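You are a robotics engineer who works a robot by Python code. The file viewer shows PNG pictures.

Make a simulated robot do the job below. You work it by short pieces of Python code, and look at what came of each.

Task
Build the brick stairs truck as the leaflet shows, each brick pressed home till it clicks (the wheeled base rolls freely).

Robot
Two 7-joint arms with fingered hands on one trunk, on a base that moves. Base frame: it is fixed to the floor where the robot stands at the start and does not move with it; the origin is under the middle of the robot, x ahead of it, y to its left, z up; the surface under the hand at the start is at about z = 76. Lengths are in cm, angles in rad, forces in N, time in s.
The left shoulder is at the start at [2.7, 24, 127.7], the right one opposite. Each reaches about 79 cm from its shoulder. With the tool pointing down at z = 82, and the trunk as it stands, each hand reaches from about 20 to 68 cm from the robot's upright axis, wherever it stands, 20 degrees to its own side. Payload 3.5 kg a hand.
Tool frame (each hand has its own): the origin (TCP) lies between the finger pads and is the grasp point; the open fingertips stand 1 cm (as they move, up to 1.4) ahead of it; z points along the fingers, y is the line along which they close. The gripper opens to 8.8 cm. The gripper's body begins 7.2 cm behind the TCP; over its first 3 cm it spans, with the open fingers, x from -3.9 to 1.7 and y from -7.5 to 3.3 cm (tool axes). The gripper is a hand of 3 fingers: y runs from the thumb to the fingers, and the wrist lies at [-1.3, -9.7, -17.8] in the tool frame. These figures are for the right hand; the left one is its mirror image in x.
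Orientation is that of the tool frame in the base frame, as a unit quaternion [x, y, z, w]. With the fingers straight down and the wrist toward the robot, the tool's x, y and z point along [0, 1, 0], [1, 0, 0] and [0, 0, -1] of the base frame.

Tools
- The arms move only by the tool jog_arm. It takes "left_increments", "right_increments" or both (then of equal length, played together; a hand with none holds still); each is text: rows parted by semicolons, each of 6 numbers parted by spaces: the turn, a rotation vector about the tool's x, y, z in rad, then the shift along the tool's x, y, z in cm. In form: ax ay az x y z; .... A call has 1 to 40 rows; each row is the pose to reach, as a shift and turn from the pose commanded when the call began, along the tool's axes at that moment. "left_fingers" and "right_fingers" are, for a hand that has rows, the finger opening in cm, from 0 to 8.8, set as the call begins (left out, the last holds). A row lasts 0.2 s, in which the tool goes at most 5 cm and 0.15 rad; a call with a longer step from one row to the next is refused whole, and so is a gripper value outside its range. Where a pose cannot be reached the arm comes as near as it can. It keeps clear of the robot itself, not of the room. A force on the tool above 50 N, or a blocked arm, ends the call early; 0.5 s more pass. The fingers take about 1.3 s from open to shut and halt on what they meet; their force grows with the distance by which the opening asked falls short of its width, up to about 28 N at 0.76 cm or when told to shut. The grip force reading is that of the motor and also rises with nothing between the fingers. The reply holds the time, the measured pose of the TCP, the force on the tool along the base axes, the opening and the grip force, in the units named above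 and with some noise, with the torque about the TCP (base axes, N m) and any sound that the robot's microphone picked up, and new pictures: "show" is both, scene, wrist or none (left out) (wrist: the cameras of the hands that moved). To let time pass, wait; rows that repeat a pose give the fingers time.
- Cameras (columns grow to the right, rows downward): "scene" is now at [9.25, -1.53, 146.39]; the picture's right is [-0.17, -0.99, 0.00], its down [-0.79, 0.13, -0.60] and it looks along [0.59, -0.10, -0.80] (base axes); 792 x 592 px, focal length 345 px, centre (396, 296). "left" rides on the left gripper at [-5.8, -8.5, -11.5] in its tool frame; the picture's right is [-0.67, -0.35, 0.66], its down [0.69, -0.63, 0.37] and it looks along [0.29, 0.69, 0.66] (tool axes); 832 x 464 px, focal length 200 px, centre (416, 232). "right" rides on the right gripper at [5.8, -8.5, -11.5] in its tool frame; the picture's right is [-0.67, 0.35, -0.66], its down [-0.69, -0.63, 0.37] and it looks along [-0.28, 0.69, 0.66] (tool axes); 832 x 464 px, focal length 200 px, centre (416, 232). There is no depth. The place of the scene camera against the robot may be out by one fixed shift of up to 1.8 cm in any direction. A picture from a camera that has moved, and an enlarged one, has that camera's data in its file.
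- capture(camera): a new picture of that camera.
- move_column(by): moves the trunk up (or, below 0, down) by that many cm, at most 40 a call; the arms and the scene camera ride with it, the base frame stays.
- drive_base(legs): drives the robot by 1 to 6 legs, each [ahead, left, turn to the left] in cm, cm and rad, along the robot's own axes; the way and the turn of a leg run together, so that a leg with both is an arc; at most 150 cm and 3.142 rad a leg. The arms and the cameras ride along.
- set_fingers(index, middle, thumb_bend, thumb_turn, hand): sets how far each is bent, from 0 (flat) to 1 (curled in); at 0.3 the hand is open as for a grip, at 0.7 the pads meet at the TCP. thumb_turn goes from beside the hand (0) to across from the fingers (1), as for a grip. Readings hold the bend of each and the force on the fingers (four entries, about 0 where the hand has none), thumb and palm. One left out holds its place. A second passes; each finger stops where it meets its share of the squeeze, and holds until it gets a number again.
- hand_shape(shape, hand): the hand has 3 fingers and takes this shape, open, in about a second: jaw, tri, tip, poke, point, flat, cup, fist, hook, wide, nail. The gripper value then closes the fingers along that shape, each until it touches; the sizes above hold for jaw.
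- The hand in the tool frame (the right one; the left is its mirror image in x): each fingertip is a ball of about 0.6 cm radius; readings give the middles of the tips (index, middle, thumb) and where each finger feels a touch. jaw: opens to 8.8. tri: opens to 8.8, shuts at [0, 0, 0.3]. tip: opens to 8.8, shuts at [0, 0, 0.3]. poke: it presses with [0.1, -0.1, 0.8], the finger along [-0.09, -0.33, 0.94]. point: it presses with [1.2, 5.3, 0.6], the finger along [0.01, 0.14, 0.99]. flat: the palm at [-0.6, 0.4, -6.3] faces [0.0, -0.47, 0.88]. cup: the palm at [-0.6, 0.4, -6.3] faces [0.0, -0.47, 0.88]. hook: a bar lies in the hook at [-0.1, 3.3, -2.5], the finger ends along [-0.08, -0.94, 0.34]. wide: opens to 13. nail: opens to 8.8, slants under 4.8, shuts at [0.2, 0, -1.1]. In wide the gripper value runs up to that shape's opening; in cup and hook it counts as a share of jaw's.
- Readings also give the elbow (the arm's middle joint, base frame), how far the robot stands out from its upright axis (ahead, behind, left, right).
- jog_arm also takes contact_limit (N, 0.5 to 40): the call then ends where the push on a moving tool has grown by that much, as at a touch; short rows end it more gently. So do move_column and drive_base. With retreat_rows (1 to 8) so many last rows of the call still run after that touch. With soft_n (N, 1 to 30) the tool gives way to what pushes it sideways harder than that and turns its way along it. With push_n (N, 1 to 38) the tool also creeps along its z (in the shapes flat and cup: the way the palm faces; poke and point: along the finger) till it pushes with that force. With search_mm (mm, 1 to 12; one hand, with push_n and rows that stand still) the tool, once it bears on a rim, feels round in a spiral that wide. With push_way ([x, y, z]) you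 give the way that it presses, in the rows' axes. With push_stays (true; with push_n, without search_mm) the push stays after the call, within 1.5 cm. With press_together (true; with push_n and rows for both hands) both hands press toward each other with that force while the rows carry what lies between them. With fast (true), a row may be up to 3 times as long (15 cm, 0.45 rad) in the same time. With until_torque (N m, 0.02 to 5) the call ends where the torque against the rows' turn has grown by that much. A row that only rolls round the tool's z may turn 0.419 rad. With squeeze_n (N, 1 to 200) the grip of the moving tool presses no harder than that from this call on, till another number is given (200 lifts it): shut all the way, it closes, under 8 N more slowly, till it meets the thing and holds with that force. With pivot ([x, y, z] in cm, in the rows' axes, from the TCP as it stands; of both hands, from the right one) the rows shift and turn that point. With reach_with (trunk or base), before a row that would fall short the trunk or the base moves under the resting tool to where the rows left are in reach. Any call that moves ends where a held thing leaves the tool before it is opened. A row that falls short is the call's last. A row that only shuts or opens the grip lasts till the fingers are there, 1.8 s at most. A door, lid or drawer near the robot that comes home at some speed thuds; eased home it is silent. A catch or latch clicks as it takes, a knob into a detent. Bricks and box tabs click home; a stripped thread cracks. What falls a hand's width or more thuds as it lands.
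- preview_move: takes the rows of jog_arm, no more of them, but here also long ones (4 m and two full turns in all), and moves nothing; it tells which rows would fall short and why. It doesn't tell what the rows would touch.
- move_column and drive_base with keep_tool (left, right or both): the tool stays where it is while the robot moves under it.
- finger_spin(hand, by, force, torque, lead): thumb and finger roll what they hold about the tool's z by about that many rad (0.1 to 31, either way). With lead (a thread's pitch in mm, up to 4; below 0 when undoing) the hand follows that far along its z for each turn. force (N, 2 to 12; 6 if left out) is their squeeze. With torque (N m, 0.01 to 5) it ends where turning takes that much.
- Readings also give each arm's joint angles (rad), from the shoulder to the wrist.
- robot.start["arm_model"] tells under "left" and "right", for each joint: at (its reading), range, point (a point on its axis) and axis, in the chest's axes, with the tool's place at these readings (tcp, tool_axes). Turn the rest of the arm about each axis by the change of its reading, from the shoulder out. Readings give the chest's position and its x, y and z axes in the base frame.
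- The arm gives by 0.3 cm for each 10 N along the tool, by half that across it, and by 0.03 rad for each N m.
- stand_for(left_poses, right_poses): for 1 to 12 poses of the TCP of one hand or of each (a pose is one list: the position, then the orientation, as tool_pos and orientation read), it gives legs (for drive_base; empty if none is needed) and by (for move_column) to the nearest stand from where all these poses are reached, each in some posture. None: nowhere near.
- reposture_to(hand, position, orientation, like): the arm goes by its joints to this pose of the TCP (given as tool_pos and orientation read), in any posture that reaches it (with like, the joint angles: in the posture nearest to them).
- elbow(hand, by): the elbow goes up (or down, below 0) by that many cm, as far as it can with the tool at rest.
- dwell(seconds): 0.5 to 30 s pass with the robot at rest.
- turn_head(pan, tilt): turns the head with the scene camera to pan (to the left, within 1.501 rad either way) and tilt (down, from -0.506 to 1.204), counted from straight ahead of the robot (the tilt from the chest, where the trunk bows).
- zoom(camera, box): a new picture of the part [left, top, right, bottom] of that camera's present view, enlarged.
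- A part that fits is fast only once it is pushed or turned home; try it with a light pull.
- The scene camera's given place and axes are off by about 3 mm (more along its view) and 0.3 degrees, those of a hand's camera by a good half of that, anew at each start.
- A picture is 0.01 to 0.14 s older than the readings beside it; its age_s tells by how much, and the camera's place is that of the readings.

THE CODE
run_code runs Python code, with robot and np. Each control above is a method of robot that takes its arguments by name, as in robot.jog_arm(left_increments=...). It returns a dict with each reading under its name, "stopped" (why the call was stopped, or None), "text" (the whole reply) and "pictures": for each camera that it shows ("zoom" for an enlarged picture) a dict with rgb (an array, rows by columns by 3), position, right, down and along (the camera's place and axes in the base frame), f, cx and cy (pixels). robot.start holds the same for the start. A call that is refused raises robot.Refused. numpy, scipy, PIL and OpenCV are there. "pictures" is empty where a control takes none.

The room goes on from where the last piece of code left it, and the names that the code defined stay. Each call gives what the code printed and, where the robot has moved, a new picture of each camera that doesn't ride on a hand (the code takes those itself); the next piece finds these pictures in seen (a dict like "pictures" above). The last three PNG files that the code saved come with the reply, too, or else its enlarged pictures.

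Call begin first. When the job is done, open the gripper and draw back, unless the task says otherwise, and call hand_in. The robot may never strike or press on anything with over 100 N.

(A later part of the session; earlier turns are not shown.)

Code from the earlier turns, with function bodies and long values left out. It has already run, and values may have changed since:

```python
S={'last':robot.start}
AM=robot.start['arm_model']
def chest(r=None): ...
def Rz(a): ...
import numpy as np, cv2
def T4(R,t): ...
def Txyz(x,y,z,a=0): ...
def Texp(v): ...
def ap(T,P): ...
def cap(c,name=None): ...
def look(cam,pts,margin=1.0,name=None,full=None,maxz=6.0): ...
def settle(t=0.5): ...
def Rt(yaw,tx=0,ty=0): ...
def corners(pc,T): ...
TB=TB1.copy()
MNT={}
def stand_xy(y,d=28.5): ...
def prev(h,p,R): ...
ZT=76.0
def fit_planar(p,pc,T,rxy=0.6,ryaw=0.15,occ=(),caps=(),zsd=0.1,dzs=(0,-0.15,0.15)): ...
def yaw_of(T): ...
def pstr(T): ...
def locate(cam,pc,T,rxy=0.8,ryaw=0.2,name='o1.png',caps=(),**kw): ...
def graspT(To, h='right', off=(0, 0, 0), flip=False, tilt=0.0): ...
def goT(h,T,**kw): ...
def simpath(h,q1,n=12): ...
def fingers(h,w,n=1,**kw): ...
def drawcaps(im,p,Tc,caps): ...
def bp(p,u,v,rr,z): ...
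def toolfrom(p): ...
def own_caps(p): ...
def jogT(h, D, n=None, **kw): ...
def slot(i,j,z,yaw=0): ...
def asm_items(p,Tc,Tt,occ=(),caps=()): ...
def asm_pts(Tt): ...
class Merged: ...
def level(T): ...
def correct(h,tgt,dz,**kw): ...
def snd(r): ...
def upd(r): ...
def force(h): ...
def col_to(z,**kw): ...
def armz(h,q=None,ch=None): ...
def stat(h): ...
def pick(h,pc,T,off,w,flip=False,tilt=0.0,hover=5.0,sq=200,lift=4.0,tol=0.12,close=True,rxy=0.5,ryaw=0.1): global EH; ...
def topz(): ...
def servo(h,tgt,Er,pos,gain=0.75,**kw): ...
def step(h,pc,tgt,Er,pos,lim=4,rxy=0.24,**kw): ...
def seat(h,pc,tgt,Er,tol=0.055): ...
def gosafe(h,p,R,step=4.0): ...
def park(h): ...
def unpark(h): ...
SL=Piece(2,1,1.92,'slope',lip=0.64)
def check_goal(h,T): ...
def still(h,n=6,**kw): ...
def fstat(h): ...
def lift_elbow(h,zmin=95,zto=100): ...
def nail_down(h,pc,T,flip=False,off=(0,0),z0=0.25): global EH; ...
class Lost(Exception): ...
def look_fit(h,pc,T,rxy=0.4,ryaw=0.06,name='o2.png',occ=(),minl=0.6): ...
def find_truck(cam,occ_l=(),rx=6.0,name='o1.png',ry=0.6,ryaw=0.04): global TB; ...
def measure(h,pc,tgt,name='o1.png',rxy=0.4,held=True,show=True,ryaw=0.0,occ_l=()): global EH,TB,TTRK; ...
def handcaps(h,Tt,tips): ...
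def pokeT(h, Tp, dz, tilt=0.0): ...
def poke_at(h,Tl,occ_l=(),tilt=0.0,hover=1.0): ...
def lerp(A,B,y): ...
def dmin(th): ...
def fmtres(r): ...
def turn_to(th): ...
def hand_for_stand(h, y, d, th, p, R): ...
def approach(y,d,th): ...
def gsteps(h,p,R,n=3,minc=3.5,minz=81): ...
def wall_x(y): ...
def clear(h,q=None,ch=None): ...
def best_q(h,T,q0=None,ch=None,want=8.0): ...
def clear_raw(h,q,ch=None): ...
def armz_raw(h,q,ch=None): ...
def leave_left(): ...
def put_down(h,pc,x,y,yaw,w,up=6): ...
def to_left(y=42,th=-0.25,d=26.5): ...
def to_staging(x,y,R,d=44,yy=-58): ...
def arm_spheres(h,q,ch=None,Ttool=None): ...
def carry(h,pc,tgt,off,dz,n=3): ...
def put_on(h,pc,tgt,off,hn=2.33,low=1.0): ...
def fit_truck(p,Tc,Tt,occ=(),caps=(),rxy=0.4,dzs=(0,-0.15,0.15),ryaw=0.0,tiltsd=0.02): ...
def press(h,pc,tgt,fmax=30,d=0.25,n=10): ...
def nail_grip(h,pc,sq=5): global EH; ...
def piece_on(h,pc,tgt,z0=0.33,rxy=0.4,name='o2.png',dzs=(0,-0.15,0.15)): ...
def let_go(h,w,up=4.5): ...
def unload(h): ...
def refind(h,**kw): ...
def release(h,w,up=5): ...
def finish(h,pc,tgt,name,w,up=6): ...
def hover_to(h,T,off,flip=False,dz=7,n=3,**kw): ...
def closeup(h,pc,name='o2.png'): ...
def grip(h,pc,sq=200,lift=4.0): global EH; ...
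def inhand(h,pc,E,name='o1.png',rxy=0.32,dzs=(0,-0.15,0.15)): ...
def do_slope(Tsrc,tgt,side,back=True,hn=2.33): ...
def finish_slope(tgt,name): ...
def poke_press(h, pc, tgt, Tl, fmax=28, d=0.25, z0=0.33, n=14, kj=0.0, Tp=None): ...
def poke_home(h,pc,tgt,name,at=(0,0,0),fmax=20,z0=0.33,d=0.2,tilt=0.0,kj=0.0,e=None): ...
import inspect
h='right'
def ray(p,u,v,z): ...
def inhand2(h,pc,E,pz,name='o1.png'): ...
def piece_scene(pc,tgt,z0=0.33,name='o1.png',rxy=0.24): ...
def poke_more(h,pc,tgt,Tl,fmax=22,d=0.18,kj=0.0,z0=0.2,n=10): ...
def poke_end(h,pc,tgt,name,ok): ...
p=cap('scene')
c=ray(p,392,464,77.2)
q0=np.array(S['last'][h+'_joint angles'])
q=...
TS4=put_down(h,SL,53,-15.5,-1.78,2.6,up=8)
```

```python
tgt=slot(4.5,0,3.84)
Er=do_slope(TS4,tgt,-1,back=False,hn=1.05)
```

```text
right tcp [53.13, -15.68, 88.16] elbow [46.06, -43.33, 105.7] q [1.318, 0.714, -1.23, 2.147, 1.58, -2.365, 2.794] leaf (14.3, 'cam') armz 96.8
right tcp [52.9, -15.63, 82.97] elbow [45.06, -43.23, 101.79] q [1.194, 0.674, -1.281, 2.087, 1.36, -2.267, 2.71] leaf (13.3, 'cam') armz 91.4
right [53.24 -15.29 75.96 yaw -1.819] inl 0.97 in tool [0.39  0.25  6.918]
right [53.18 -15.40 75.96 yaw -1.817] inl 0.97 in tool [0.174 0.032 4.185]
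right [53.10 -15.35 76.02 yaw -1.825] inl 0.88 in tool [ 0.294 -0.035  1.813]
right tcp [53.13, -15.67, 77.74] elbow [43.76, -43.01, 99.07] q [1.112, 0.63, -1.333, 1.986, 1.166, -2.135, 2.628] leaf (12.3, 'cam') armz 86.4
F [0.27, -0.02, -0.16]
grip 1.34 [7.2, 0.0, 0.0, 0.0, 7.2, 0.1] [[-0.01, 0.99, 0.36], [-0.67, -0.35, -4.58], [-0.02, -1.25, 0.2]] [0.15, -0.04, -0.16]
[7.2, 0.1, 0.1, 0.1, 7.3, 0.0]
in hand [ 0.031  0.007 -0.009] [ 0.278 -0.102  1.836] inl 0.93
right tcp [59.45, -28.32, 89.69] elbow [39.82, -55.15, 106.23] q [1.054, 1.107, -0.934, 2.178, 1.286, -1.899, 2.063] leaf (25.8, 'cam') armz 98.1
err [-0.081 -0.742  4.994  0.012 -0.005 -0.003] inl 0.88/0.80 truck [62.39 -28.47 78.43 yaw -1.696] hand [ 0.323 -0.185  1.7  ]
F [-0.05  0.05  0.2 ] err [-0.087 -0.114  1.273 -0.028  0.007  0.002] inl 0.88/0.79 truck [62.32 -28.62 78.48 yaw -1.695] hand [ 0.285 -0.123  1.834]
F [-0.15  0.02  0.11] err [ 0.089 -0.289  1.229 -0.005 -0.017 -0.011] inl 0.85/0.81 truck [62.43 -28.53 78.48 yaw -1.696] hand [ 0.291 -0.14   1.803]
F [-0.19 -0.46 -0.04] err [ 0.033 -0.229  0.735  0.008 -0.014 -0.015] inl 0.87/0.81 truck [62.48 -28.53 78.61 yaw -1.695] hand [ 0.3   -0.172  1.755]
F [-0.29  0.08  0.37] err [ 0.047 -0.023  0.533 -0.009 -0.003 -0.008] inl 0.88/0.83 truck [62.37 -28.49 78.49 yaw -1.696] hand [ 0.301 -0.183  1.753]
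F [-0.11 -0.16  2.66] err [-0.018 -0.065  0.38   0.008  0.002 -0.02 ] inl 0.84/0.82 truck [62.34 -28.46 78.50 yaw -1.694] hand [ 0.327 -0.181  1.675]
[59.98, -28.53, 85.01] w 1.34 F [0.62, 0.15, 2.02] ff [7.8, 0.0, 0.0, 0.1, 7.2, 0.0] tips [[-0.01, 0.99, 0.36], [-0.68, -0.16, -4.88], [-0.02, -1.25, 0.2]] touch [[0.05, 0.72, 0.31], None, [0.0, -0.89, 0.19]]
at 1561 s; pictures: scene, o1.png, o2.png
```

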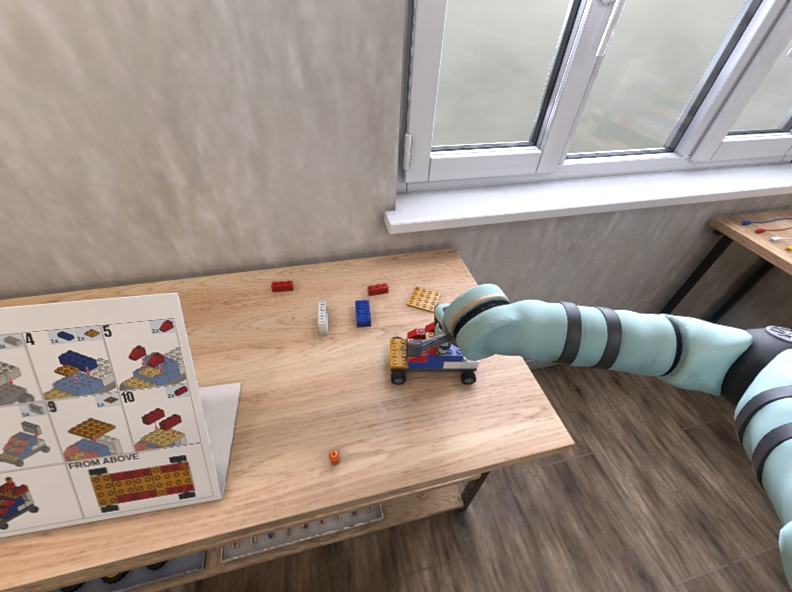

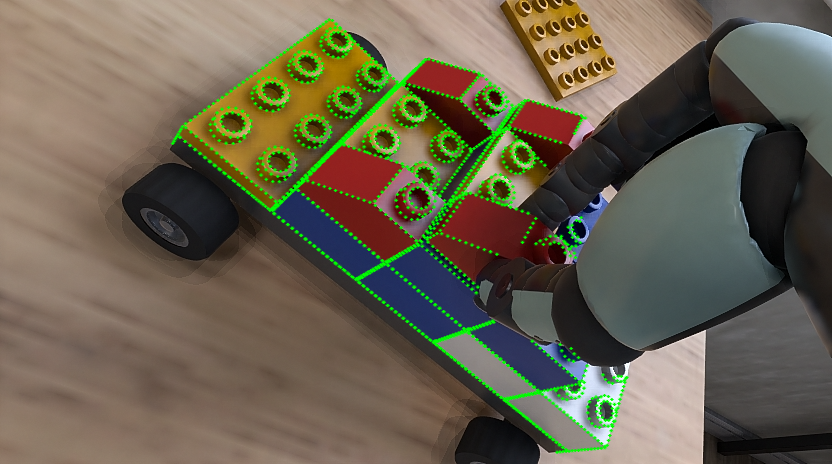

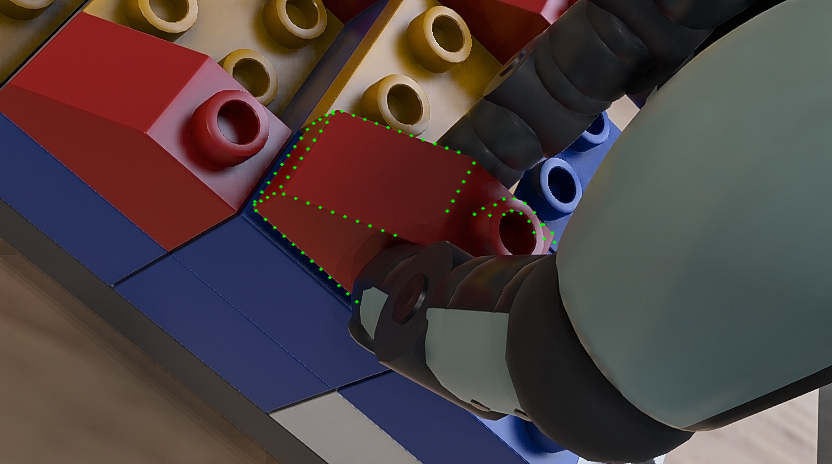

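```python
ok,Er=press(h,SL,tgt,fmax=4.0,d=0.12,n=3); fstat(h)
if ok: finish(h,SL,tgt,'slope45near',2.3)
else:
    z=Er[2,3]; release(h,2.3,5); settle(); refind(h,occ_l=[(SL,tgt)],name=None)
    e,inl=piece_on(h,SL,tgt,z)
    if inl>0.7 and np.abs(e[:2]).max()<0.15 and e[2]<0.45 and np.abs(e[3:]).max()<0.2:
        print(poke_home(h,SL,tgt,'slope45near',at=(0.7,0.05,0.35),tilt=-0.28,kj=0.15,d=0.15,fmax=16,z0=min(e[2],0.33)))
```

```text
F [ 0.8  -0.04  3.59] err [-0.024 -0.074  0.379  0.021  0.005 -0.024] inl 0.89/0.82 truck [62.34 -28.49 78.50 yaw -1.694] hand [ 0.337 -0.165  1.643]
F [0.74 0.17 5.33] err [-0.024 -0.059  0.304  0.029  0.047 -0.018] inl 0.87/0.84 truck [62.40 -28.50 78.53 yaw -1.697] hand [ 0.373 -0.131  1.641]
[60.07, -28.48, 84.88] w 1.34 F [0.7, -0.27, 5.68] ff [10.0, 0.0, 0.1, 0.1, 7.5, 0.0] tips [[-0.01, 0.99, 0.36], [-0.68, -0.16, -4.88], [-0.02, -1.25, 0.2]] touch [[-0.04, 0.67, 0.42], None, [-0.06, -0.94, 0.22]]
released 2.38 [-0.89, -0.03, 1.91] [2.1, 0.1, 0.0, 0.0, 0.0, 0.0]
truck [62.37 -28.73 78.46 yaw -1.695] inl 0.78 [-0.    -0.001 -0.   ]
truck [62.37 -28.73 78.45 yaw -1.695] inl 0.79 [-0.    -0.001 -0.   ]
piece [-0.112 -0.109  0.343  0.04   0.098  0.012] inl 0.83
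poke off [ 0.201 -0.312  1.848]
poke off [ 0.066 -0.204  0.415]
poke off [-0.025 -0.048  0.001]
F [0.15 0.08 0.34] piece [-0.02  -0.013  0.216  0.043  0.101 -0.008] inl 0.94 tip [ 0.288 -0.145  0.456] truck [62.20 -28.63 78.60 yaw -1.697] tilt [ 0.001 -0.001]
F [-0.27  0.07  1.03] piece [-0.017 -0.013  0.22   0.042  0.104 -0.009] inl 0.94 tip [ 0.277 -0.103  0.484] truck [62.38 -28.47 78.51 yaw -1.696] tilt [-0.    -0.001]
F [-0.59 -0.04  2.58] piece [-0.01   0.002  0.199  0.006  0.118 -0.006] inl 0.96 tip [ 0.271 -0.067  0.296] truck [62.49 -28.45 78.40 yaw -1.695] tilt [-0.001  0.   ]
F [ 0.45 -0.24  4.49] piece [-0.004  0.011  0.181  0.004  0.12  -0.007] inl 0.94 tip [ 0.321 -0.135  0.35 ] truck [62.37 -28.48 78.53 yaw -1.696] tilt [-0.001 -0.001]
F [ 0.69 -0.11  8.04] piece [-0.004  0.014  0.178  0.007  0.118 -0.009] inl 0.94 tip [ 0.325 -0.119  0.231] truck [62.35 -28.46 78.53 yaw -1.696] tilt [-0.001 -0.001]
F [-1.39  0.19  9.77] piece [-0.01  -0.003  0.187  0.004  0.111 -0.011] inl 0.98 tip [0.36  0.046 0.159] truck [62.46 -28.56 78.56 yaw -1.695] tilt [ 0.    -0.001]
F [-2.49  0.64 12.43] piece [ 0.005 -0.006  0.077 -0.098 -0.01  -0.013] inl 0.92 tip [-0.001  0.372  0.114] truck [62.30 -28.61 78.41 yaw -1.695] tilt [-0.001  0.   ]
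F [-1.2  -0.03 15.17] piece [-0.082 -0.151  0.138 -0.041  0.005 -0.002] inl 0.87 tip [0.121 0.306 0.107] truck [62.34 -28.60 78.45 yaw -1.694] tilt [-0.002  0.   ]
F [-2.93  0.22 17.89] piece [-0.081 -0.131  0.127 -0.011  0.005 -0.002] inl 0.85 tip [0.025 0.084 0.009] truck [62.35 -28.54 78.46 yaw -1.695] tilt [-0.001  0.   ]
truck [62.34 -28.77 78.57 yaw -1.695] inl 0.78 [-0.001 -0.001 -0.   ]
False
at 1595 s; pictures: scene, o2.png, o1.png
```

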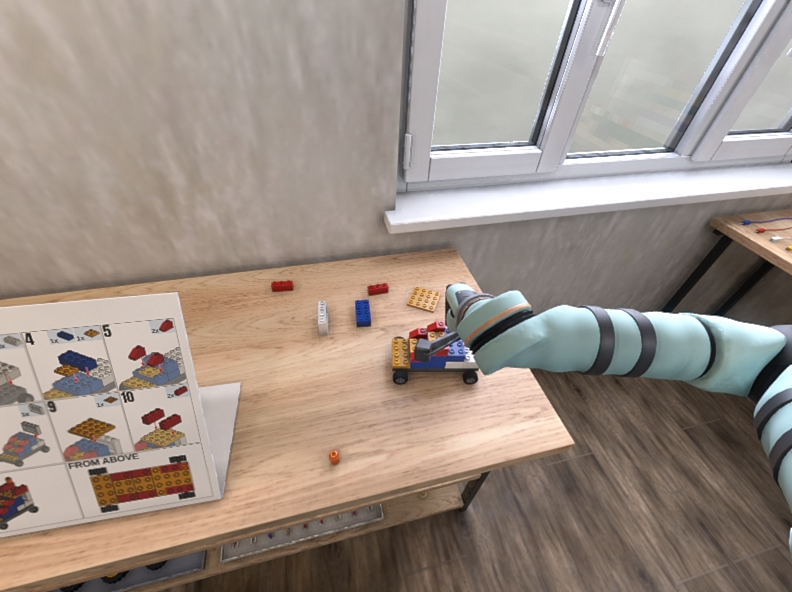

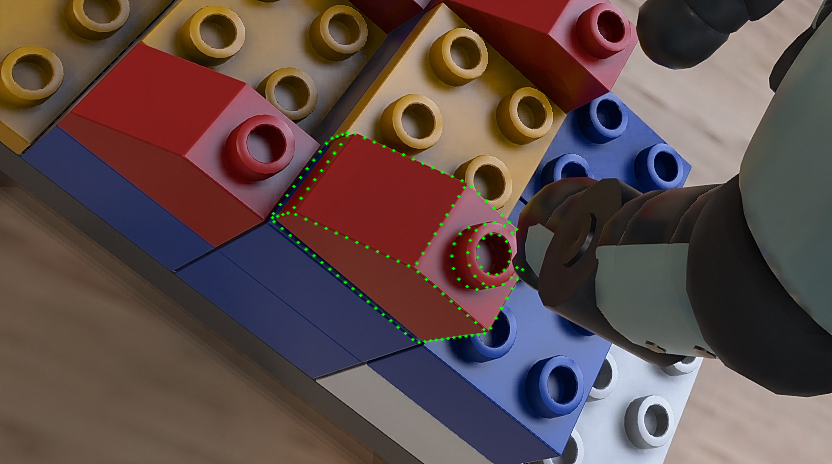

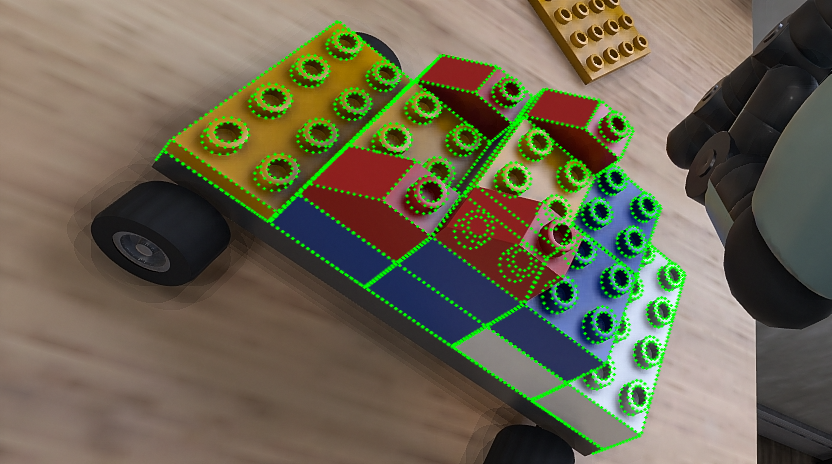

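```python
e,inl=piece_on(h,SL,tgt,0.05,rxy=0.16,dzs=(0,-0.1))
look(h,corners(SL,TB@tgt),0.6,name='z1.png'); look('scene',corners(SL,TB@tgt),0.6,name='z2.png')
```

```text
truck [62.34 -28.77 78.57 yaw -1.695] inl 0.83 [-0.    -0.001 -0.   ]
piece [-0.076 -0.066  0.093 -0.     0.018 -0.004] inl 0.86
at 1595 s; pictures: o2.png, z1.png, z2.png
```

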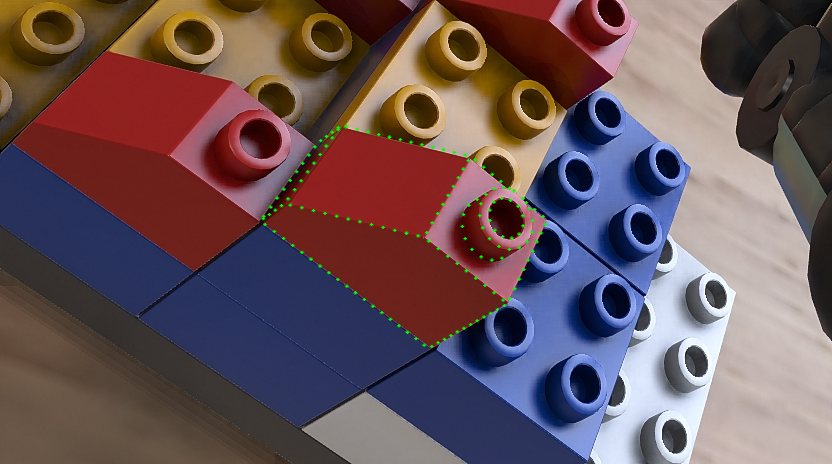

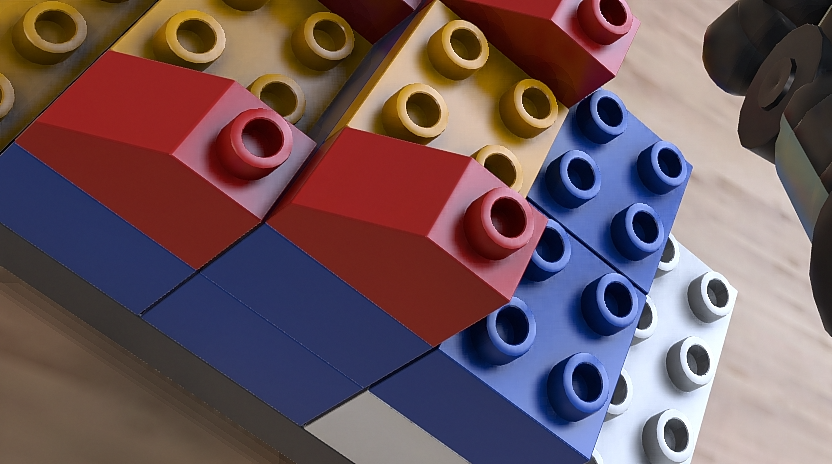

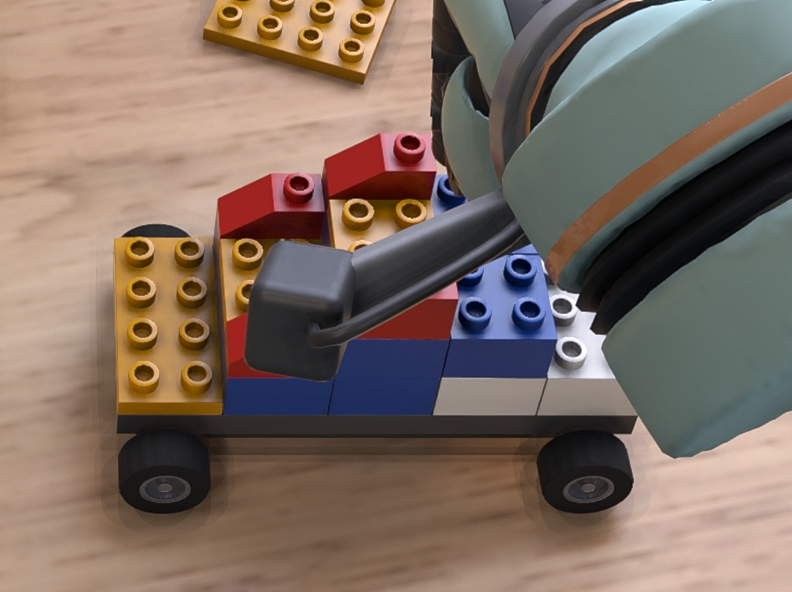

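```python
print(poke_home(h,SL,tgt,'slope45near',at=(0.25,0.1,0.35),tilt=-0.28,kj=0.12,d=0.18,fmax=17,z0=0.03))
```

```text
poke off [ 0.016 -0.417  1.749]
poke off [-0.109 -0.258  0.436]
poke off [0.075 0.002 0.02 ]
F [ 0.4  -0.03  1.55] piece [-0.091 -0.147  0.145 -0.015  0.004 -0.002] inl 0.84 tip [ 0.139 -0.048  0.491] truck [62.38 -28.81 78.54 yaw -1.696] tilt [-0.    -0.001]
F [ 1.33 -0.1   3.55] piece [-0.099 -0.158  0.155 -0.017  0.01   0.002] inl 0.82 tip [ 0.145 -0.051  0.466] truck [62.37 -28.84 78.53 yaw -1.697] tilt [-0.001 -0.001]
F [ 1.11 -0.12  6.53] piece [-0.096 -0.148  0.141 -0.018  0.01   0.004] inl 0.89 tip [ 0.185 -0.014  0.47 ] truck [62.45 -28.83 78.44 yaw -1.695] tilt [ 0.    -0.001]
F [-0.75  0.68 10.19] piece [-0.097 -0.151  0.142 -0.021  0.015  0.009] inl 0.91 tip [0.171 0.031 0.449] truck [62.44 -28.82 78.44 yaw -1.695] tilt [ 0.    -0.001]
F [-1.18 -0.01 13.76] piece [-0.096 -0.15   0.145 -0.013  0.008  0.003] inl 0.82 tip [ 0.21  -0.034  0.442] truck [62.23 -28.69 78.39 yaw -1.694] tilt [-0.002  0.   ]
lost fits 1.00 0.21
[0.23, 0.21, 0.2, 0.18]
truck [62.14 -31.45 78.56 yaw -1.696] inl 0.34
False
at 1609 s; pictures: scene, o1.png
```

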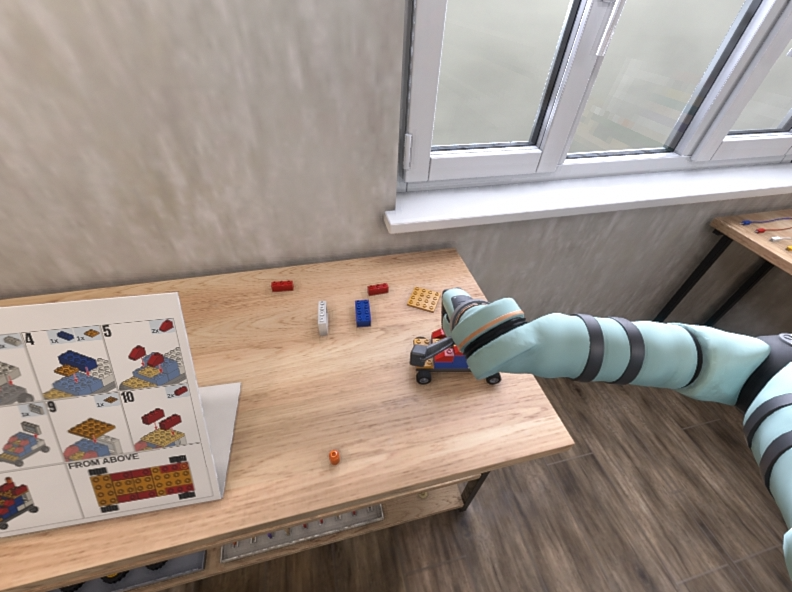

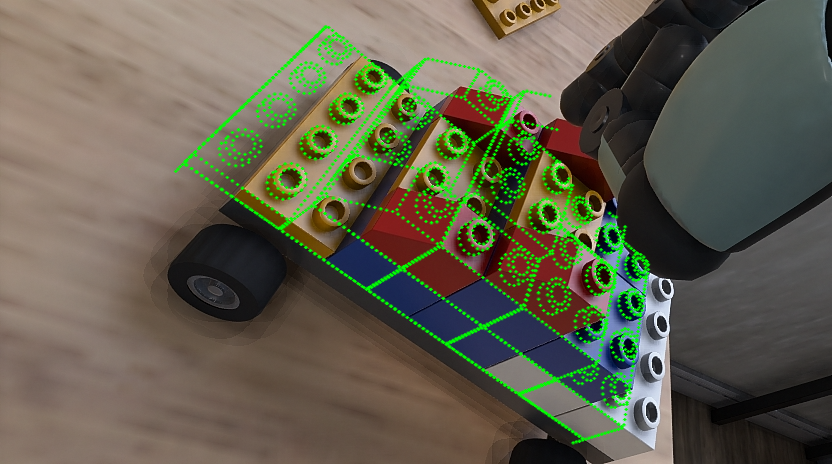

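```python
TB=TB@Txyz(1.6,0,0); find_truck(h,occ_l=[(SL,tgt)],rx=1.0,ry=0.7,ryaw=0.05)
r=robot.capture(camera='right'); print(r['text'][:600]); print([k for k in r.keys()])
r=settle(); print(r['text'][:1800])
```

```text
[0.56, 0.24, 0.21]
truck [61.94 -33.04 78.56 yaw -1.695] inl 0.80
taken
['stopped', 'text', 'taken', 'pictures']
time: 1609.7
left_tool_pos: [11.82, 33.84, 63.13]
left_orientation: [0.511, 0.86, -0.002, -0.001]
left_ft_force: [-0.4, -0.1, 1.0]
left_mean force: [0.15, -0.05, 0.04]
left_moment: [0.01, 0.01, 0.01]
left_width: 3.81
left_gripper_force: 0.0
left_shape: jaw
left_bend: [0.52, 0.52, 0.53, 1.0]
left_finger forces: [0.1, 0.0, 0.0, 0.0, 0.0, 0.0]
left_fingertips: [[-0.47, 2.61, 0.31], [0.99, 2.5, 0.32], [0.03, -2.49, 0.29]]
left_joint angles: [-0.97, 0.583, 0.086, 1.941, 0.211, -0.276, 0.759]
left_elbow: [-15.64, 22.95, 101.72]
right_tool_pos: [60.18, -29.11, 89.43]
right_orientation: [0.743, 0.655, 0.092, 0.105]
right_ft_force: [0.0, -0.2, 0.2]
right_mean force: [-0.17, 0.13, 0.13]
right_moment: [0.02, -0.01, -0.04]
right_width: 0.0
right_gripper_force: 0.0
right_shape: poke
right_bend: [0.71, 0.93, 1.0, 1.0]
right_finger forces: [0.0, 0.0, 0.0, 0.0, 0.0, 0.0]
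right_fingertips: [[0.17, -0.01, 0.33], [-0.72, -0.5, -4.04], [0.53, -0.28, -3.38]]
right_joint angles: [0.906, 1.093, -0.911, 2.271, 0.911, -1.887, 2.089]
right_elbow: [37.71, -56.1, 103.45]
trunk travel left (down, up): [-20.5, 24.9]
robot x, y, heading: [8.07, -12.52, 0.096]
stands out: [53.0, 27.3, 49.3, 53.2]
chest position: [10.06, -12.17, 112.7]
chest axes: [[0.9813, 0.0983, -0.1653], [-0.0997, 0.995, -0.0002], [0.1644, 0.0167, 0.9862]]
head pan, tilt: [-0.251, 0.6]
stops so far: 1
at 1610 s; pictures: scene, o1.png
```

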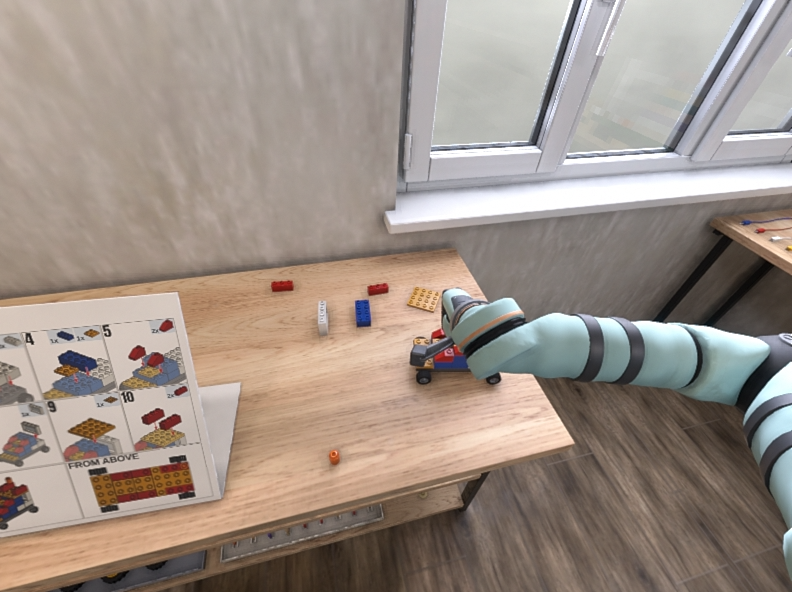

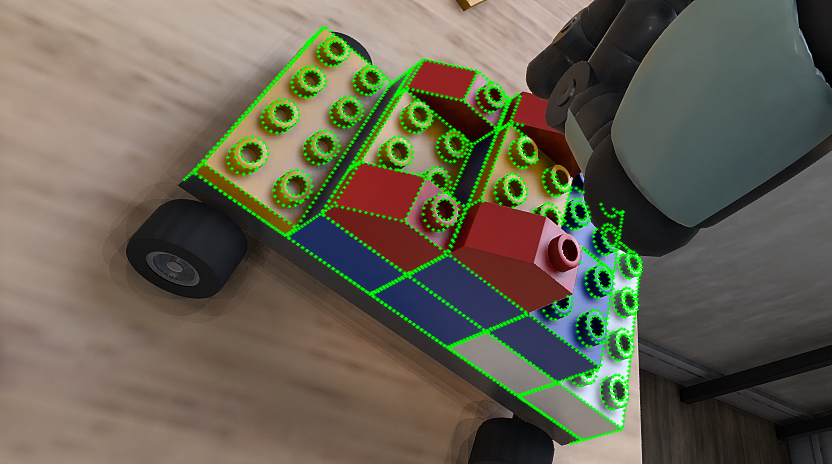

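```python
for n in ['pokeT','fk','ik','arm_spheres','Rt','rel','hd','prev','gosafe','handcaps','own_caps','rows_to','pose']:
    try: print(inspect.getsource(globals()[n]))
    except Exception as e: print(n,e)
p=cap('scene'); print(ray(p,574,445,76),ray(p,457,250,76)); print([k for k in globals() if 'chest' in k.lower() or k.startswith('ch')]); print(MNT.keys())
```

```text
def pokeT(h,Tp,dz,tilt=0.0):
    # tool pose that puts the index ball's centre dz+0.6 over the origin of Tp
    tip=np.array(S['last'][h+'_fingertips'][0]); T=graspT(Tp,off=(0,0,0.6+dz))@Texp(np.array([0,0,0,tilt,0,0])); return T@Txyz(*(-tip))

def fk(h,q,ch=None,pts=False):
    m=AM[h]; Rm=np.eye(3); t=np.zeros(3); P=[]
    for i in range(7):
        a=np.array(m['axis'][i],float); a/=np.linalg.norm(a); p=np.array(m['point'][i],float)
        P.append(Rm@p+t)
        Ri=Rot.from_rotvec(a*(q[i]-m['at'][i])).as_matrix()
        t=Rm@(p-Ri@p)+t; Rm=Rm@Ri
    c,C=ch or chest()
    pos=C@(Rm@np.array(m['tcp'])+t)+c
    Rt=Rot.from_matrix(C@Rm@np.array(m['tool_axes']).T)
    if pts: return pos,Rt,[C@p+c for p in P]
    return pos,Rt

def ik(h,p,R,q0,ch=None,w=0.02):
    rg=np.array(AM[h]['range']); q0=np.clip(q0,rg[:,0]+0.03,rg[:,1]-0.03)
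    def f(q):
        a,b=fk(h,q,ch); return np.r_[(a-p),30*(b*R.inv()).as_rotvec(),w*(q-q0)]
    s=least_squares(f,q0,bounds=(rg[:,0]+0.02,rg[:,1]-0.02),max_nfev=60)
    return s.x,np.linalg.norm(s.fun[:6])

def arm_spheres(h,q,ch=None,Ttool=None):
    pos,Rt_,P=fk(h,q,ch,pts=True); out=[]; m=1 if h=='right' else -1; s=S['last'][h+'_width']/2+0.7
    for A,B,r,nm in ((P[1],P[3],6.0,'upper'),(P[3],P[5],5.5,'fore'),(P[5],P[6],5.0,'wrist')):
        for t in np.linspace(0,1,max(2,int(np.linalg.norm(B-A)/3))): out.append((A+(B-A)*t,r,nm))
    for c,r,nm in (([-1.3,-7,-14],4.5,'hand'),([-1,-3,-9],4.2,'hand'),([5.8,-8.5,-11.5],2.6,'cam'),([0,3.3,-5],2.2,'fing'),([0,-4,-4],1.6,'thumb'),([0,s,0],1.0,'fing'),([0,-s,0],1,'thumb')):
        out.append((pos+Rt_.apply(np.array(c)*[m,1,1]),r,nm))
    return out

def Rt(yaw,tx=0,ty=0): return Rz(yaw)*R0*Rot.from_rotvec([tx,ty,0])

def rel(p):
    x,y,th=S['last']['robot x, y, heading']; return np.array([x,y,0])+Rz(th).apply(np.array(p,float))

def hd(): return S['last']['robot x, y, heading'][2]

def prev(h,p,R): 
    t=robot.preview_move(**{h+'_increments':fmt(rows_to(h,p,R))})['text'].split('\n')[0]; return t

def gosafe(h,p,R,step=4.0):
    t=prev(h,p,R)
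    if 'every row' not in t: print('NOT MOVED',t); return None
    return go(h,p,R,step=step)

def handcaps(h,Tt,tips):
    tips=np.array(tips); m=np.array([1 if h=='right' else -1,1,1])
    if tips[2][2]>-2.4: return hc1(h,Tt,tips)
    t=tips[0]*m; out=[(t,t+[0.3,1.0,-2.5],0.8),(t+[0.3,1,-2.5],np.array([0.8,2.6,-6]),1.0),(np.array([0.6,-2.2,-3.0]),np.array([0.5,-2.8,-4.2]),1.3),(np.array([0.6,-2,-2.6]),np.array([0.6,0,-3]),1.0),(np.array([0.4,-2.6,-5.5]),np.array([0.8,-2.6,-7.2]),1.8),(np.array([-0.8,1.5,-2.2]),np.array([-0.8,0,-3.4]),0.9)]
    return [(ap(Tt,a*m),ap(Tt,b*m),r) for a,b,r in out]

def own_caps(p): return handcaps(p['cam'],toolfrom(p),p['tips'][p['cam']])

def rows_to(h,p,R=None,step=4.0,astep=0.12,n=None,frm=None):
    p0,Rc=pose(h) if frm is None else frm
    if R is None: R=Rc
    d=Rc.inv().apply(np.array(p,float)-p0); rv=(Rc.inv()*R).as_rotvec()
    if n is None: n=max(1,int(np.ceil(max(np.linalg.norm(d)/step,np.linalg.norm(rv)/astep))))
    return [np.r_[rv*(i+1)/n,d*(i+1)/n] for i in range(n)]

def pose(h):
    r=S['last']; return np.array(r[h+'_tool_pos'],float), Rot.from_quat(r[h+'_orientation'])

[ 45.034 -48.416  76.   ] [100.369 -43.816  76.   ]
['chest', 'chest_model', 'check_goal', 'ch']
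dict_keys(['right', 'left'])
at 1610 s; pictures: none, as the robot has not moved
```

```python
def ch_at(y,d,th):
    c,C=chest(); x0,y0,t0=S['last']['robot x, y, heading']; x1,y1=stand_xy(y,d); Rr=Rz(th-t0)
    return np.array([x1,y1,0])+Rr.apply(c-[x0,y0,0]),Rr.as_matrix()@C
def armgap(ql,qr,ch=None):
    a=arm_spheres('left',ql,ch); b=arm_spheres('right',qr,ch)
    m=min(((np.linalg.norm(p-q)-r-s,n,k) for p,r,n in a for q,s,k in b),key=lambda t:t[0]); return round(float(m[0]),1),m[1],m[2]
def holdT(Tb,yaw,tx,dz=0.0,i=0.5):
    c=ap(Tb,slot(i,1.5,0.64)[:3,3])+[0,0,0.2+0.6+dz]; R=Rt(yaw,tx); return T4(R,c-R.apply([-0.15,0,0.3]))
Tb=TB@Txyz(-3,0,0); print(pstr(Tb))
ql0=np.array(S['last']['right_joint angles'])
print(np.array(AM['left']['range']), S['last']['left_joint angles'])
for (y,d,th) in ((-12,33,0.1),(-20,30,0.1),(-28,30,0.1),(-36,30,0.1)):
    ch_=ch_at(y,d,th); print('stand',y,d,th)
    Tr=graspT(Tb@slot(4.7,0,5.76),off=(0,0,0.6))@Texp(np.array([0,0,0,-0.28,0,0])); qr,s=best_q('right',Tr,ql0,ch_); print('  R',s)
    for yaw,tx in ((-0.7,-0.4),(-1.1,-0.4),(-1.5,-0.4),(-1.1,-0.7)):
        q,s=best_q('left',holdT(Tb,yaw,tx),[1.1,0.9,1.1,1.7,-1.2,-1.2,-1.0],ch_); print('  L',yaw,tx,s,armgap(q,qr,ch_))
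```

```text
[62.31 -30.06 78.56 yaw -1.695]
[[-1.152  2.967]
 [-0.401  2.566]
 [-2.566  2.566]
 [ 0.035  2.513]
 [-2.862  2.862]
 [-2.862  2.862]
 [-3.002  3.002]] [-0.97, 0.583, 0.086, 1.941, 0.211, -0.276, 0.759]
stand -12 33 0.1
  R err 0.00 (27.1, 'cam') armz 91.7 q [ 0.83  1.12 -0.97  2.22  0.74 -1.73  2.06] el [ 36. -56. 103.]
  L -0.7 -0.4 err 0.05 (9.8, 'fore') armz 84.3 q [ 0.71 -0.3  -0.35  1.28  0.4  -0.95  0.03] el [28.  2. 89.] (1.5, 'cam', 'cam')
  L -1.1 -0.4 err 0.04 (6.5, 'fore') armz 85.7 q [ 0.85 -0.3  -0.11  1.1   0.95 -1.17 -0.56] el [31.  2. 91.] (3.2, 'fing', 'fing')
  L -1.5 -0.4 err 0.14 (4.0, 'fore') armz 85.8 q [ 1.74 -0.03 -2.47  0.6  -1.97 -0.93 -1.73] el [ 42.   3. 109.] (2.9, 'fing', 'fing')
  L -1.1 -0.7 err 0.30 (-0.8, 'fore') armz 82.2 q [ 1.24  0.3  -1.4   1.13 -2.51 -0.14 -2.54] el [40. 15. 99.] (4.1, 'fing', 'fing')
stand -20 30 0.1
  R err 0.00 (27.1, 'cam') armz 91.1 q [ 0.86  0.82 -1.01  2.25  0.84 -2.16  2.25] el [ 42. -58.  97.]
  L -0.7 -0.4 err 14.47 (9.4, 'fore') armz 81.6 q [ 1.64 -0.3   2.47  0.64 -0.44 -1.02 -1.48] el [ 43.  -8. 105.] (7.8, 'fore', 'cam')
  L -1.1 -0.4 err 0.09 (8.9, 'fore') armz 82.4 q [ 0.61 -0.3  -0.01  1.47  1.03 -1.51 -0.53] el [30. -5. 87.] (3.2, 'fing', 'fing')
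  L -1.5 -0.4 err 0.13 (4.5, 'fore') armz 85.8 q [ 1.88  0.25 -2.47  1.17 -1.77 -0.86 -2.18] el [ 47.   2. 115.] (2.9, 'fing', 'fing')
  L -1.1 -0.7 err 0.33 (-1.5, 'fore') armz 82.3 q [ 1.11  0.58 -1.36  1.49 -2.29 -0.09 -2.86] el [40. 16. 98.] (4.1, 'fing', 'fing')
stand -28 30 0.1
  R err 0.00 (27.1, 'cam') armz 87.9 q [ 0.92  0.53 -1.04  2.11  0.89 -2.39  2.36] el [ 45. -58.  94.]
  L -0.7 -0.4 err 12.27 (7.9, 'fore') armz 83.3 q [ 1.77 -0.3   2.47  1.28 -0.03 -1.68 -1.55] el [ 44. -17. 108.] (3.7, 'upper', 'fore')
  L -1.1 -0.4 err 7.13 (9.2, 'fore') armz 84.1 q [ 1.78 -0.3   2.47  1.23 -0.09 -1.89 -1.6 ] el [ 44. -17. 108.] (3.8, 'upper', 'fore')
  L -1.5 -0.4 err 7.48 (8.0, 'fore') armz 82.9 q [ 1.44  0.11 -2.47  0.13 -1.98 -1.59 -1.41] el [ 45.  -6. 101.] (7.2, 'fing', 'fing')
  L -1.1 -0.7 err 11.41 (6.0, 'fore') armz 75.9 q [ 1.2   0.14 -1.31  0.13 -2.76 -1.38 -1.66] el [43. -5. 97.] (10.0, 'fore', 'cam')
stand -36 30 0.1
  R err 0.00 (27.1, 'cam') armz 87.4 q [ 1.    0.28 -1.08  1.89  0.9  -2.49  2.44] el [ 46. -58.  93.]
  L -0.7 -0.4 err 7.71 (7.1, 'fore') armz 84.8 q [ 1.81 -0.3   2.47  1.61  0.16 -1.97 -1.56] el [ 45. -25. 109.] (-1.3, 'upper', 'fore')
  L -1.1 -0.4 err 2.85 (9.1, 'fore') armz 85.3 q [ 1.82 -0.3   2.47  1.53  0.06 -2.13 -1.64] el [ 45. -25. 109.] (-1.0, 'upper', 'fore')
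  L -1.5 -0.4 err 0.05 (6.6, 'fore') armz 85.8 q [ 1.82  0.65 -2.47  1.35 -2.02 -0.99 -2.21] el [ 47.  -2. 117.] (2.9, 'fing', 'fing')
  L -1.1 -0.7 err 0.26 (2.7, 'fore') armz 82.2 q [ 1.4   0.95 -1.92  1.6  -1.86 -0.67 -2.74] el [ 41.   8. 109.] (4.2, 'fing', 'fing')
at 1610 s; pictures: none, as the robot has not moved
```

```python
for (y,d,th) in ((-12,33,0.1),(-20,30,0.1),(-28,30,0.1),(-28,30,-0.1),(-36,30,0.0)):
    ch_=ch_at(y,d,th); print('stand',y,d,th)
    Tr=graspT(Tb@slot(4.7,0,5.76),off=(0,0,0.6))@Texp(np.array([0,0,0,-0.28,0,0])); qr,s=best_q('right',Tr,ql0,ch_); print('  R',s)
    for yaw,tx in ((-0.8,-0.4),(-1.1,-0.4),(-1.4,-0.4),(-1.1,-0.2)):
        q,s=best_q('left',holdT(Tb,yaw,tx),[1.1,0.4,-1.1,1.5,1.1,-0.9,0.5],ch_); print('  L',yaw,tx,s,armgap(q,qr,ch_))
```

```text
stand -12 33 0.1
  R err 0.00 (27.1, 'cam') armz 91.7 q [ 0.83  1.12 -0.97  2.22  0.74 -1.73  2.06] el [ 36. -56. 103.]
  L -0.8 -0.4 err 0.10 (6.2, 'fore') armz 83.7 q [ 0.83 -0.09 -0.58  1.26  0.63 -0.89  0.15] el [31.  7. 90.] (2.2, 'cam', 'cam')
  L -1.1 -0.4 err 0.04 (6.5, 'fore') armz 85.7 q [ 0.85 -0.3  -0.11  1.1   0.95 -1.17 -0.56] el [31.  2. 91.] (3.2, 'fing', 'fing')
  L -1.4 -0.4 err 0.08 (5.0, 'fore') armz 85.8 q [ 1.06 -0.3   0.12  0.78  1.18 -1.39 -0.87] el [35.  2. 95.] (2.9, 'fing', 'fing')
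  L -1.1 -0.2 err 0.11 (5.7, 'fore') armz 87.8 q [ 1.79  0.15 -2.03  1.03  2.76 -0.15 -0.73] el [ 43.   7. 112.] (2.6, 'fing', 'fing')
stand -20 30 0.1
  R err 0.00 (27.1, 'cam') armz 91.1 q [ 0.86  0.82 -1.01  2.25  0.84 -2.16  2.25] el [ 42. -58.  97.]
  L -0.8 -0.4 err 0.09 (3.3, 'fore') armz 84.3 q [ 0.82  0.34 -0.85  1.64  0.7  -0.86  0.5 ] el [36. 11. 90.] (2.2, 'cam', 'cam')
  L -1.1 -0.4 err 0.09 (8.9, 'fore') armz 82.4 q [ 0.61 -0.3  -0.01  1.47  1.03 -1.51 -0.53] el [30. -5. 87.] (3.2, 'fing', 'fing')
  L -1.4 -0.4 err 0.08 (7.8, 'fore') armz 83.6 q [ 0.79 -0.3   0.17  1.25  1.26 -1.79 -0.69] el [34. -5. 90.] (3.0, 'fing', 'fing')
  L -1.1 -0.2 err 0.12 (7.0, 'fore') armz 82.3 q [ 0.75 -0.07 -0.32  1.43  1.07 -1.49 -0.17] el [34.  1. 88.] (2.7, 'fing', 'fing')
stand -28 30 0.1
  R err 0.00 (27.1, 'cam') armz 87.9 q [ 0.92  0.53 -1.04  2.11  0.89 -2.39  2.36] el [ 45. -58.  94.]
  L -0.8 -0.4 err 0.08 (4.8, 'fore') armz 85.0 q [ 0.73  0.55 -0.79  1.78  0.85 -0.81  0.38] el [34. 10. 91.] (2.2, 'cam', 'cam')
  L -1.1 -0.4 err 0.12 (3.5, 'fore') armz 83.8 q [ 0.71  0.45 -0.6   1.61  1.43 -0.98 -0.31] el [34.  7. 90.] (3.1, 'fing', 'fing')
  L -1.4 -0.4 err 0.24 (0.6, 'fore') armz 85.8 q [ 1.35  0.73 -1.53  1.41  2.76 -0.53 -1.32] el [ 43.  10. 106.] (2.8, 'fing', 'fing')
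  L -1.1 -0.2 err 0.08 (5.0, 'fore') armz 83.9 q [ 0.77  0.35 -0.54  1.59  1.35 -1.31 -0.09] el [35.  4. 90.] (2.7, 'fing', 'fing')
stand -28 30 -0.1
  R err 0.00 (27.1, 'cam') armz 89.8 q [ 1.08  0.36 -1.16  1.93  0.82 -2.19  2.22] el [ 42. -58.  96.]
  L -0.8 -0.4 err 0.09 (3.5, 'fore') armz 84.7 q [ 0.51  0.72 -0.63  1.97  0.76 -0.83  0.5 ] el [35. 11. 91.] (2.2, 'cam', 'cam')
  L -1.1 -0.4 err 0.12 (2.0, 'fore') armz 83.9 q [ 0.51  0.66 -0.48  1.82  1.37 -0.91 -0.19] el [36. 10. 90.] (3.1, 'fing', 'fing')
  L -1.4 -0.4 err 0.14 (6.6, 'fore') armz 79.2 q [ 0.53  0.14  0.07  1.61  1.64 -1.8  -0.49] el [35. -3. 85.] (3.0, 'fing', 'fing')
  L -1.1 -0.2 err 0.07 (2.6, 'fore') armz 84.0 q [ 0.6   0.59 -0.46  1.81  1.33 -1.24  0.04] el [38.  8. 90.] (2.7, 'fing', 'fing')
stand -36 30 0.0
  R err 0.00 (27.1, 'cam') armz 90.0 q [ 1.13  0.22 -1.19  1.8   0.92 -2.37  2.43] el [ 46. -58.  96.]
  L -0.8 -0.4 err 0.03 (6.9, 'fore') armz 85.6 q [ 0.45  0.75 -0.5   1.93  1.08 -0.81  0.12] el [31.  7. 91.] (2.2, 'cam', 'cam')
  L -1.1 -0.4 err 0.08 (4.8, 'fore') armz 84.9 q [ 0.51  0.71 -0.43  1.76  1.64 -0.98 -0.43] el [32.  5. 91.] (3.1, 'fing', 'fing')
  L -1.4 -0.4 err 0.07 (4.5, 'fore') armz 83.8 q [ 0.59  0.56 -0.28  1.54  1.96 -1.44 -0.66] el [35.  2. 90.] (3.0, 'fing', 'fing')
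  L -1.1 -0.2 err 0.04 (5.8, 'fore') armz 85.1 q [ 0.59  0.66 -0.42  1.77  1.53 -1.26 -0.16] el [35.  4. 91.] (2.7, 'fing', 'fing')
at 1610 s; pictures: none, as the robot has not moved
```

```python
def ch_at(y,d,th,dz=0):
    c,C=chest(); x0,y0,t0=S['last']['robot x, y, heading']; x1,y1=stand_xy(y,d); Rr=Rz(th-t0)
    return np.array([x1,y1,dz])+Rr.apply(c-[x0,y0,0]),Rr.as_matrix()@C
Tb=TB@Txyz(-2,0,0)
for (y,d,th,dz) in ((-20,28,0.1,8),(-30,28,0.1,8),(-40,28,0.1,8),(-40,28,0.1,0),(-46,30,0.2,4),(-46,30,0.0,4),(-30,26,0.1,14)):
    ch_=ch_at(y,d,th,dz); print('stand',y,d,th,dz)
    Tr=graspT(Tb@slot(4.7,0,5.76),off=(0,0,0.6))@Texp(np.array([0,0,0,-0.28,0,0])); qr,s=best_q('right',Tr,ql0,ch_); print('  R',s)
    for yaw,tx in ((-0.6,-0.3),(-0.9,-0.3),(-1.2,-0.3)):
        q,s=best_q('left',holdT(Tb,yaw,tx),[0.9,0.5,-0.8,1.6,1.1,-1.0,0.3],ch_); print('  L',yaw,tx,s,armgap(q,qr,ch_))
```

```text
stand -20 28 0.1 8
  R err 0.00 (28.1, 'cam') armz 91.7 q [ 0.74  0.82 -1.17  2.16  0.53 -1.95  2.26] el [ 41. -59. 103.]
  L -0.6 -0.3 err 0.00 (8.9, 'fore') armz 86.8 q [ 0.62  0.12 -0.8   1.51  0.35 -0.94  0.62] el [32.  6. 94.] (-0.1, 'cam', 'cam')
  L -0.9 -0.3 err 0.00 (8.0, 'fore') armz 86.8 q [ 0.58  0.05 -0.58  1.43  0.81 -0.95 -0.1 ] el [32.  4. 93.] (1.9, 'cam', 'cam')
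  L -1.2 -0.3 err 0.00 (8.0, 'fore') armz 86.8 q [ 0.61 -0.12 -0.28  1.27  1.12 -1.27 -0.61] el [32. -0. 94.] (2.8, 'fing', 'fing')
stand -30 28 0.1 8
  R err 0.00 (28.1, 'cam') armz 91.7 q [ 0.81  0.48 -1.19  1.98  0.59 -2.19  2.33] el [ 44. -59.  99.]
  L -0.6 -0.3 err 0.00 (10.7, 'fore') armz 86.8 q [ 0.5   0.37 -0.71  1.72  0.54 -0.91  0.47] el [30.  4. 94.] (-0.1, 'cam', 'cam')
  L -0.9 -0.3 err 0.00 (8.0, 'fore') armz 86.8 q [ 0.56  0.4  -0.66  1.62  1.04 -0.87 -0.09] el [32.  5. 95.] (1.9, 'cam', 'cam')
  L -1.2 -0.3 err 0.00 (8.0, 'fore') armz 86.8 q [ 0.56  0.22 -0.38  1.45  1.42 -1.26 -0.59] el [32. -0. 94.] (2.8, 'fing', 'fing')
stand -40 28 0.1 8
  R err 0.00 (28.1, 'cam') armz 91.7 q [ 0.93  0.17 -1.24  1.69  0.65 -2.27  2.42] el [ 46. -59.  99.]
  L -0.6 -0.3 err 0.00 (12.6, 'fore') armz 86.8 q [ 0.42  0.63 -0.63  1.81  0.77 -0.78  0.31] el [28.  1. 96.] (-0.1, 'cam', 'cam')
  L -0.9 -0.3 err 0.00 (9.2, 'fore') armz 86.8 q [ 0.57  0.75 -0.76  1.68  1.33 -0.66 -0.26] el [ 32.   4. 100.] (1.9, 'cam', 'cam')
  L -1.2 -0.3 err 0.00 (8.5, 'fore') armz 86.8 q [ 0.56  0.58 -0.51  1.5   1.75 -1.11 -0.72] el [32. -0. 97.] (2.8, 'fing', 'fing')
stand -40 28 0.1 0
  R err 0.00 (28.1, 'cam') armz 86.0 q [ 0.97  0.15 -1.09  1.85  0.9  -2.6   2.49] el [ 47. -58.  92.]
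  L -0.6 -0.3 err 0.00 (10.0, 'fore') armz 86.0 q [ 0.51  0.73 -0.6   2.01  0.87 -1.    0.52] el [30.  3. 91.] (-0.1, 'cam', 'cam')
  L -0.9 -0.3 err 0.00 (7.9, 'fore') armz 86.0 q [ 0.56  0.75 -0.55  1.88  1.35 -0.96 -0.04] el [32.  4. 92.] (1.9, 'cam', 'cam')
  L -1.2 -0.3 err 0.03 (6.6, 'fore') armz 85.5 q [ 0.61  0.67 -0.46  1.7   1.76 -1.22 -0.45] el [33.  2. 91.] (2.8, 'fing', 'fing')
stand -46 30 0.2 4
  R err 0.00 (28.1, 'cam') armz 89.6 q [ 0.96  0.07 -1.09  1.6   0.7  -2.39  2.42] el [ 46. -59.  96.]
  L -0.6 -0.3 err 0.00 (13.7, 'fore') armz 86.8 q [ 0.6   0.74 -0.68  1.75  1.05 -0.76  0.18] el [27. -1. 96.] (-0.1, 'cam', 'cam')
  L -0.9 -0.3 err 0.00 (11.5, 'fore') armz 86.8 q [ 0.63  0.68 -0.57  1.59  1.6  -0.94 -0.44] el [28. -3. 96.] (1.9, 'cam', 'cam')
  L -1.2 -0.3 err 0.00 (9.9, 'fore') armz 86.8 q [ 0.72  0.61 -0.53  1.38  1.95 -1.25 -0.76] el [31. -4. 96.] (2.8, 'fing', 'fing')
stand -46 30 0.0 4
  R err 0.00 (28.1, 'cam') armz 91.7 q [ 1.25 -0.05 -1.33  1.4   0.85 -2.17  2.46] el [ 46. -59. 102.]
  L -0.6 -0.3 err 0.00 (13.1, 'fore') armz 86.8 q [ 0.32  0.89 -0.46  1.92  0.97 -0.74  0.27] el [28.  0. 97.] (-0.1, 'cam', 'cam')
  L -0.9 -0.3 err 0.00 (10.6, 'fore') armz 86.8 q [ 0.37  0.89 -0.42  1.77  1.57 -0.82 -0.38] el [29.  0. 97.] (1.9, 'cam', 'cam')
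  L -1.2 -0.3 err 0.00 (9.1, 'fore') armz 86.8 q [ 0.45  0.79 -0.33  1.59  1.94 -1.19 -0.72] el [32. -2. 96.] (2.8, 'fing', 'fing')
stand -30 26 0.1 14
  R err 0.00 (28.1, 'cam') armz 91.7 q [ 0.75  0.45 -1.31  1.86  0.43 -2.05  2.38] el [ 44. -59. 103.]
  L -0.6 -0.3 err 0.00 (12.2, 'fore') armz 86.8 q [ 0.4   0.31 -0.71  1.59  0.43 -0.72  0.35] el [29.  2. 98.] (-0.1, 'cam', 'cam')
  L -0.9 -0.3 err 0.00 (8.0, 'fore') armz 86.8 q [ 0.57  0.46 -0.85  1.5   0.98 -0.58 -0.13] el [ 34.   6. 101.] (1.9, 'cam', 'cam')
  L -1.2 -0.3 err 0.00 (8.0, 'fore') armz 86.8 q [ 0.52  0.27 -0.52  1.33  1.46 -1.03 -0.77] el [33.  1. 99.] (2.8, 'fing', 'fing')
at 1610 s; pictures: none, as the robot has not moved
```

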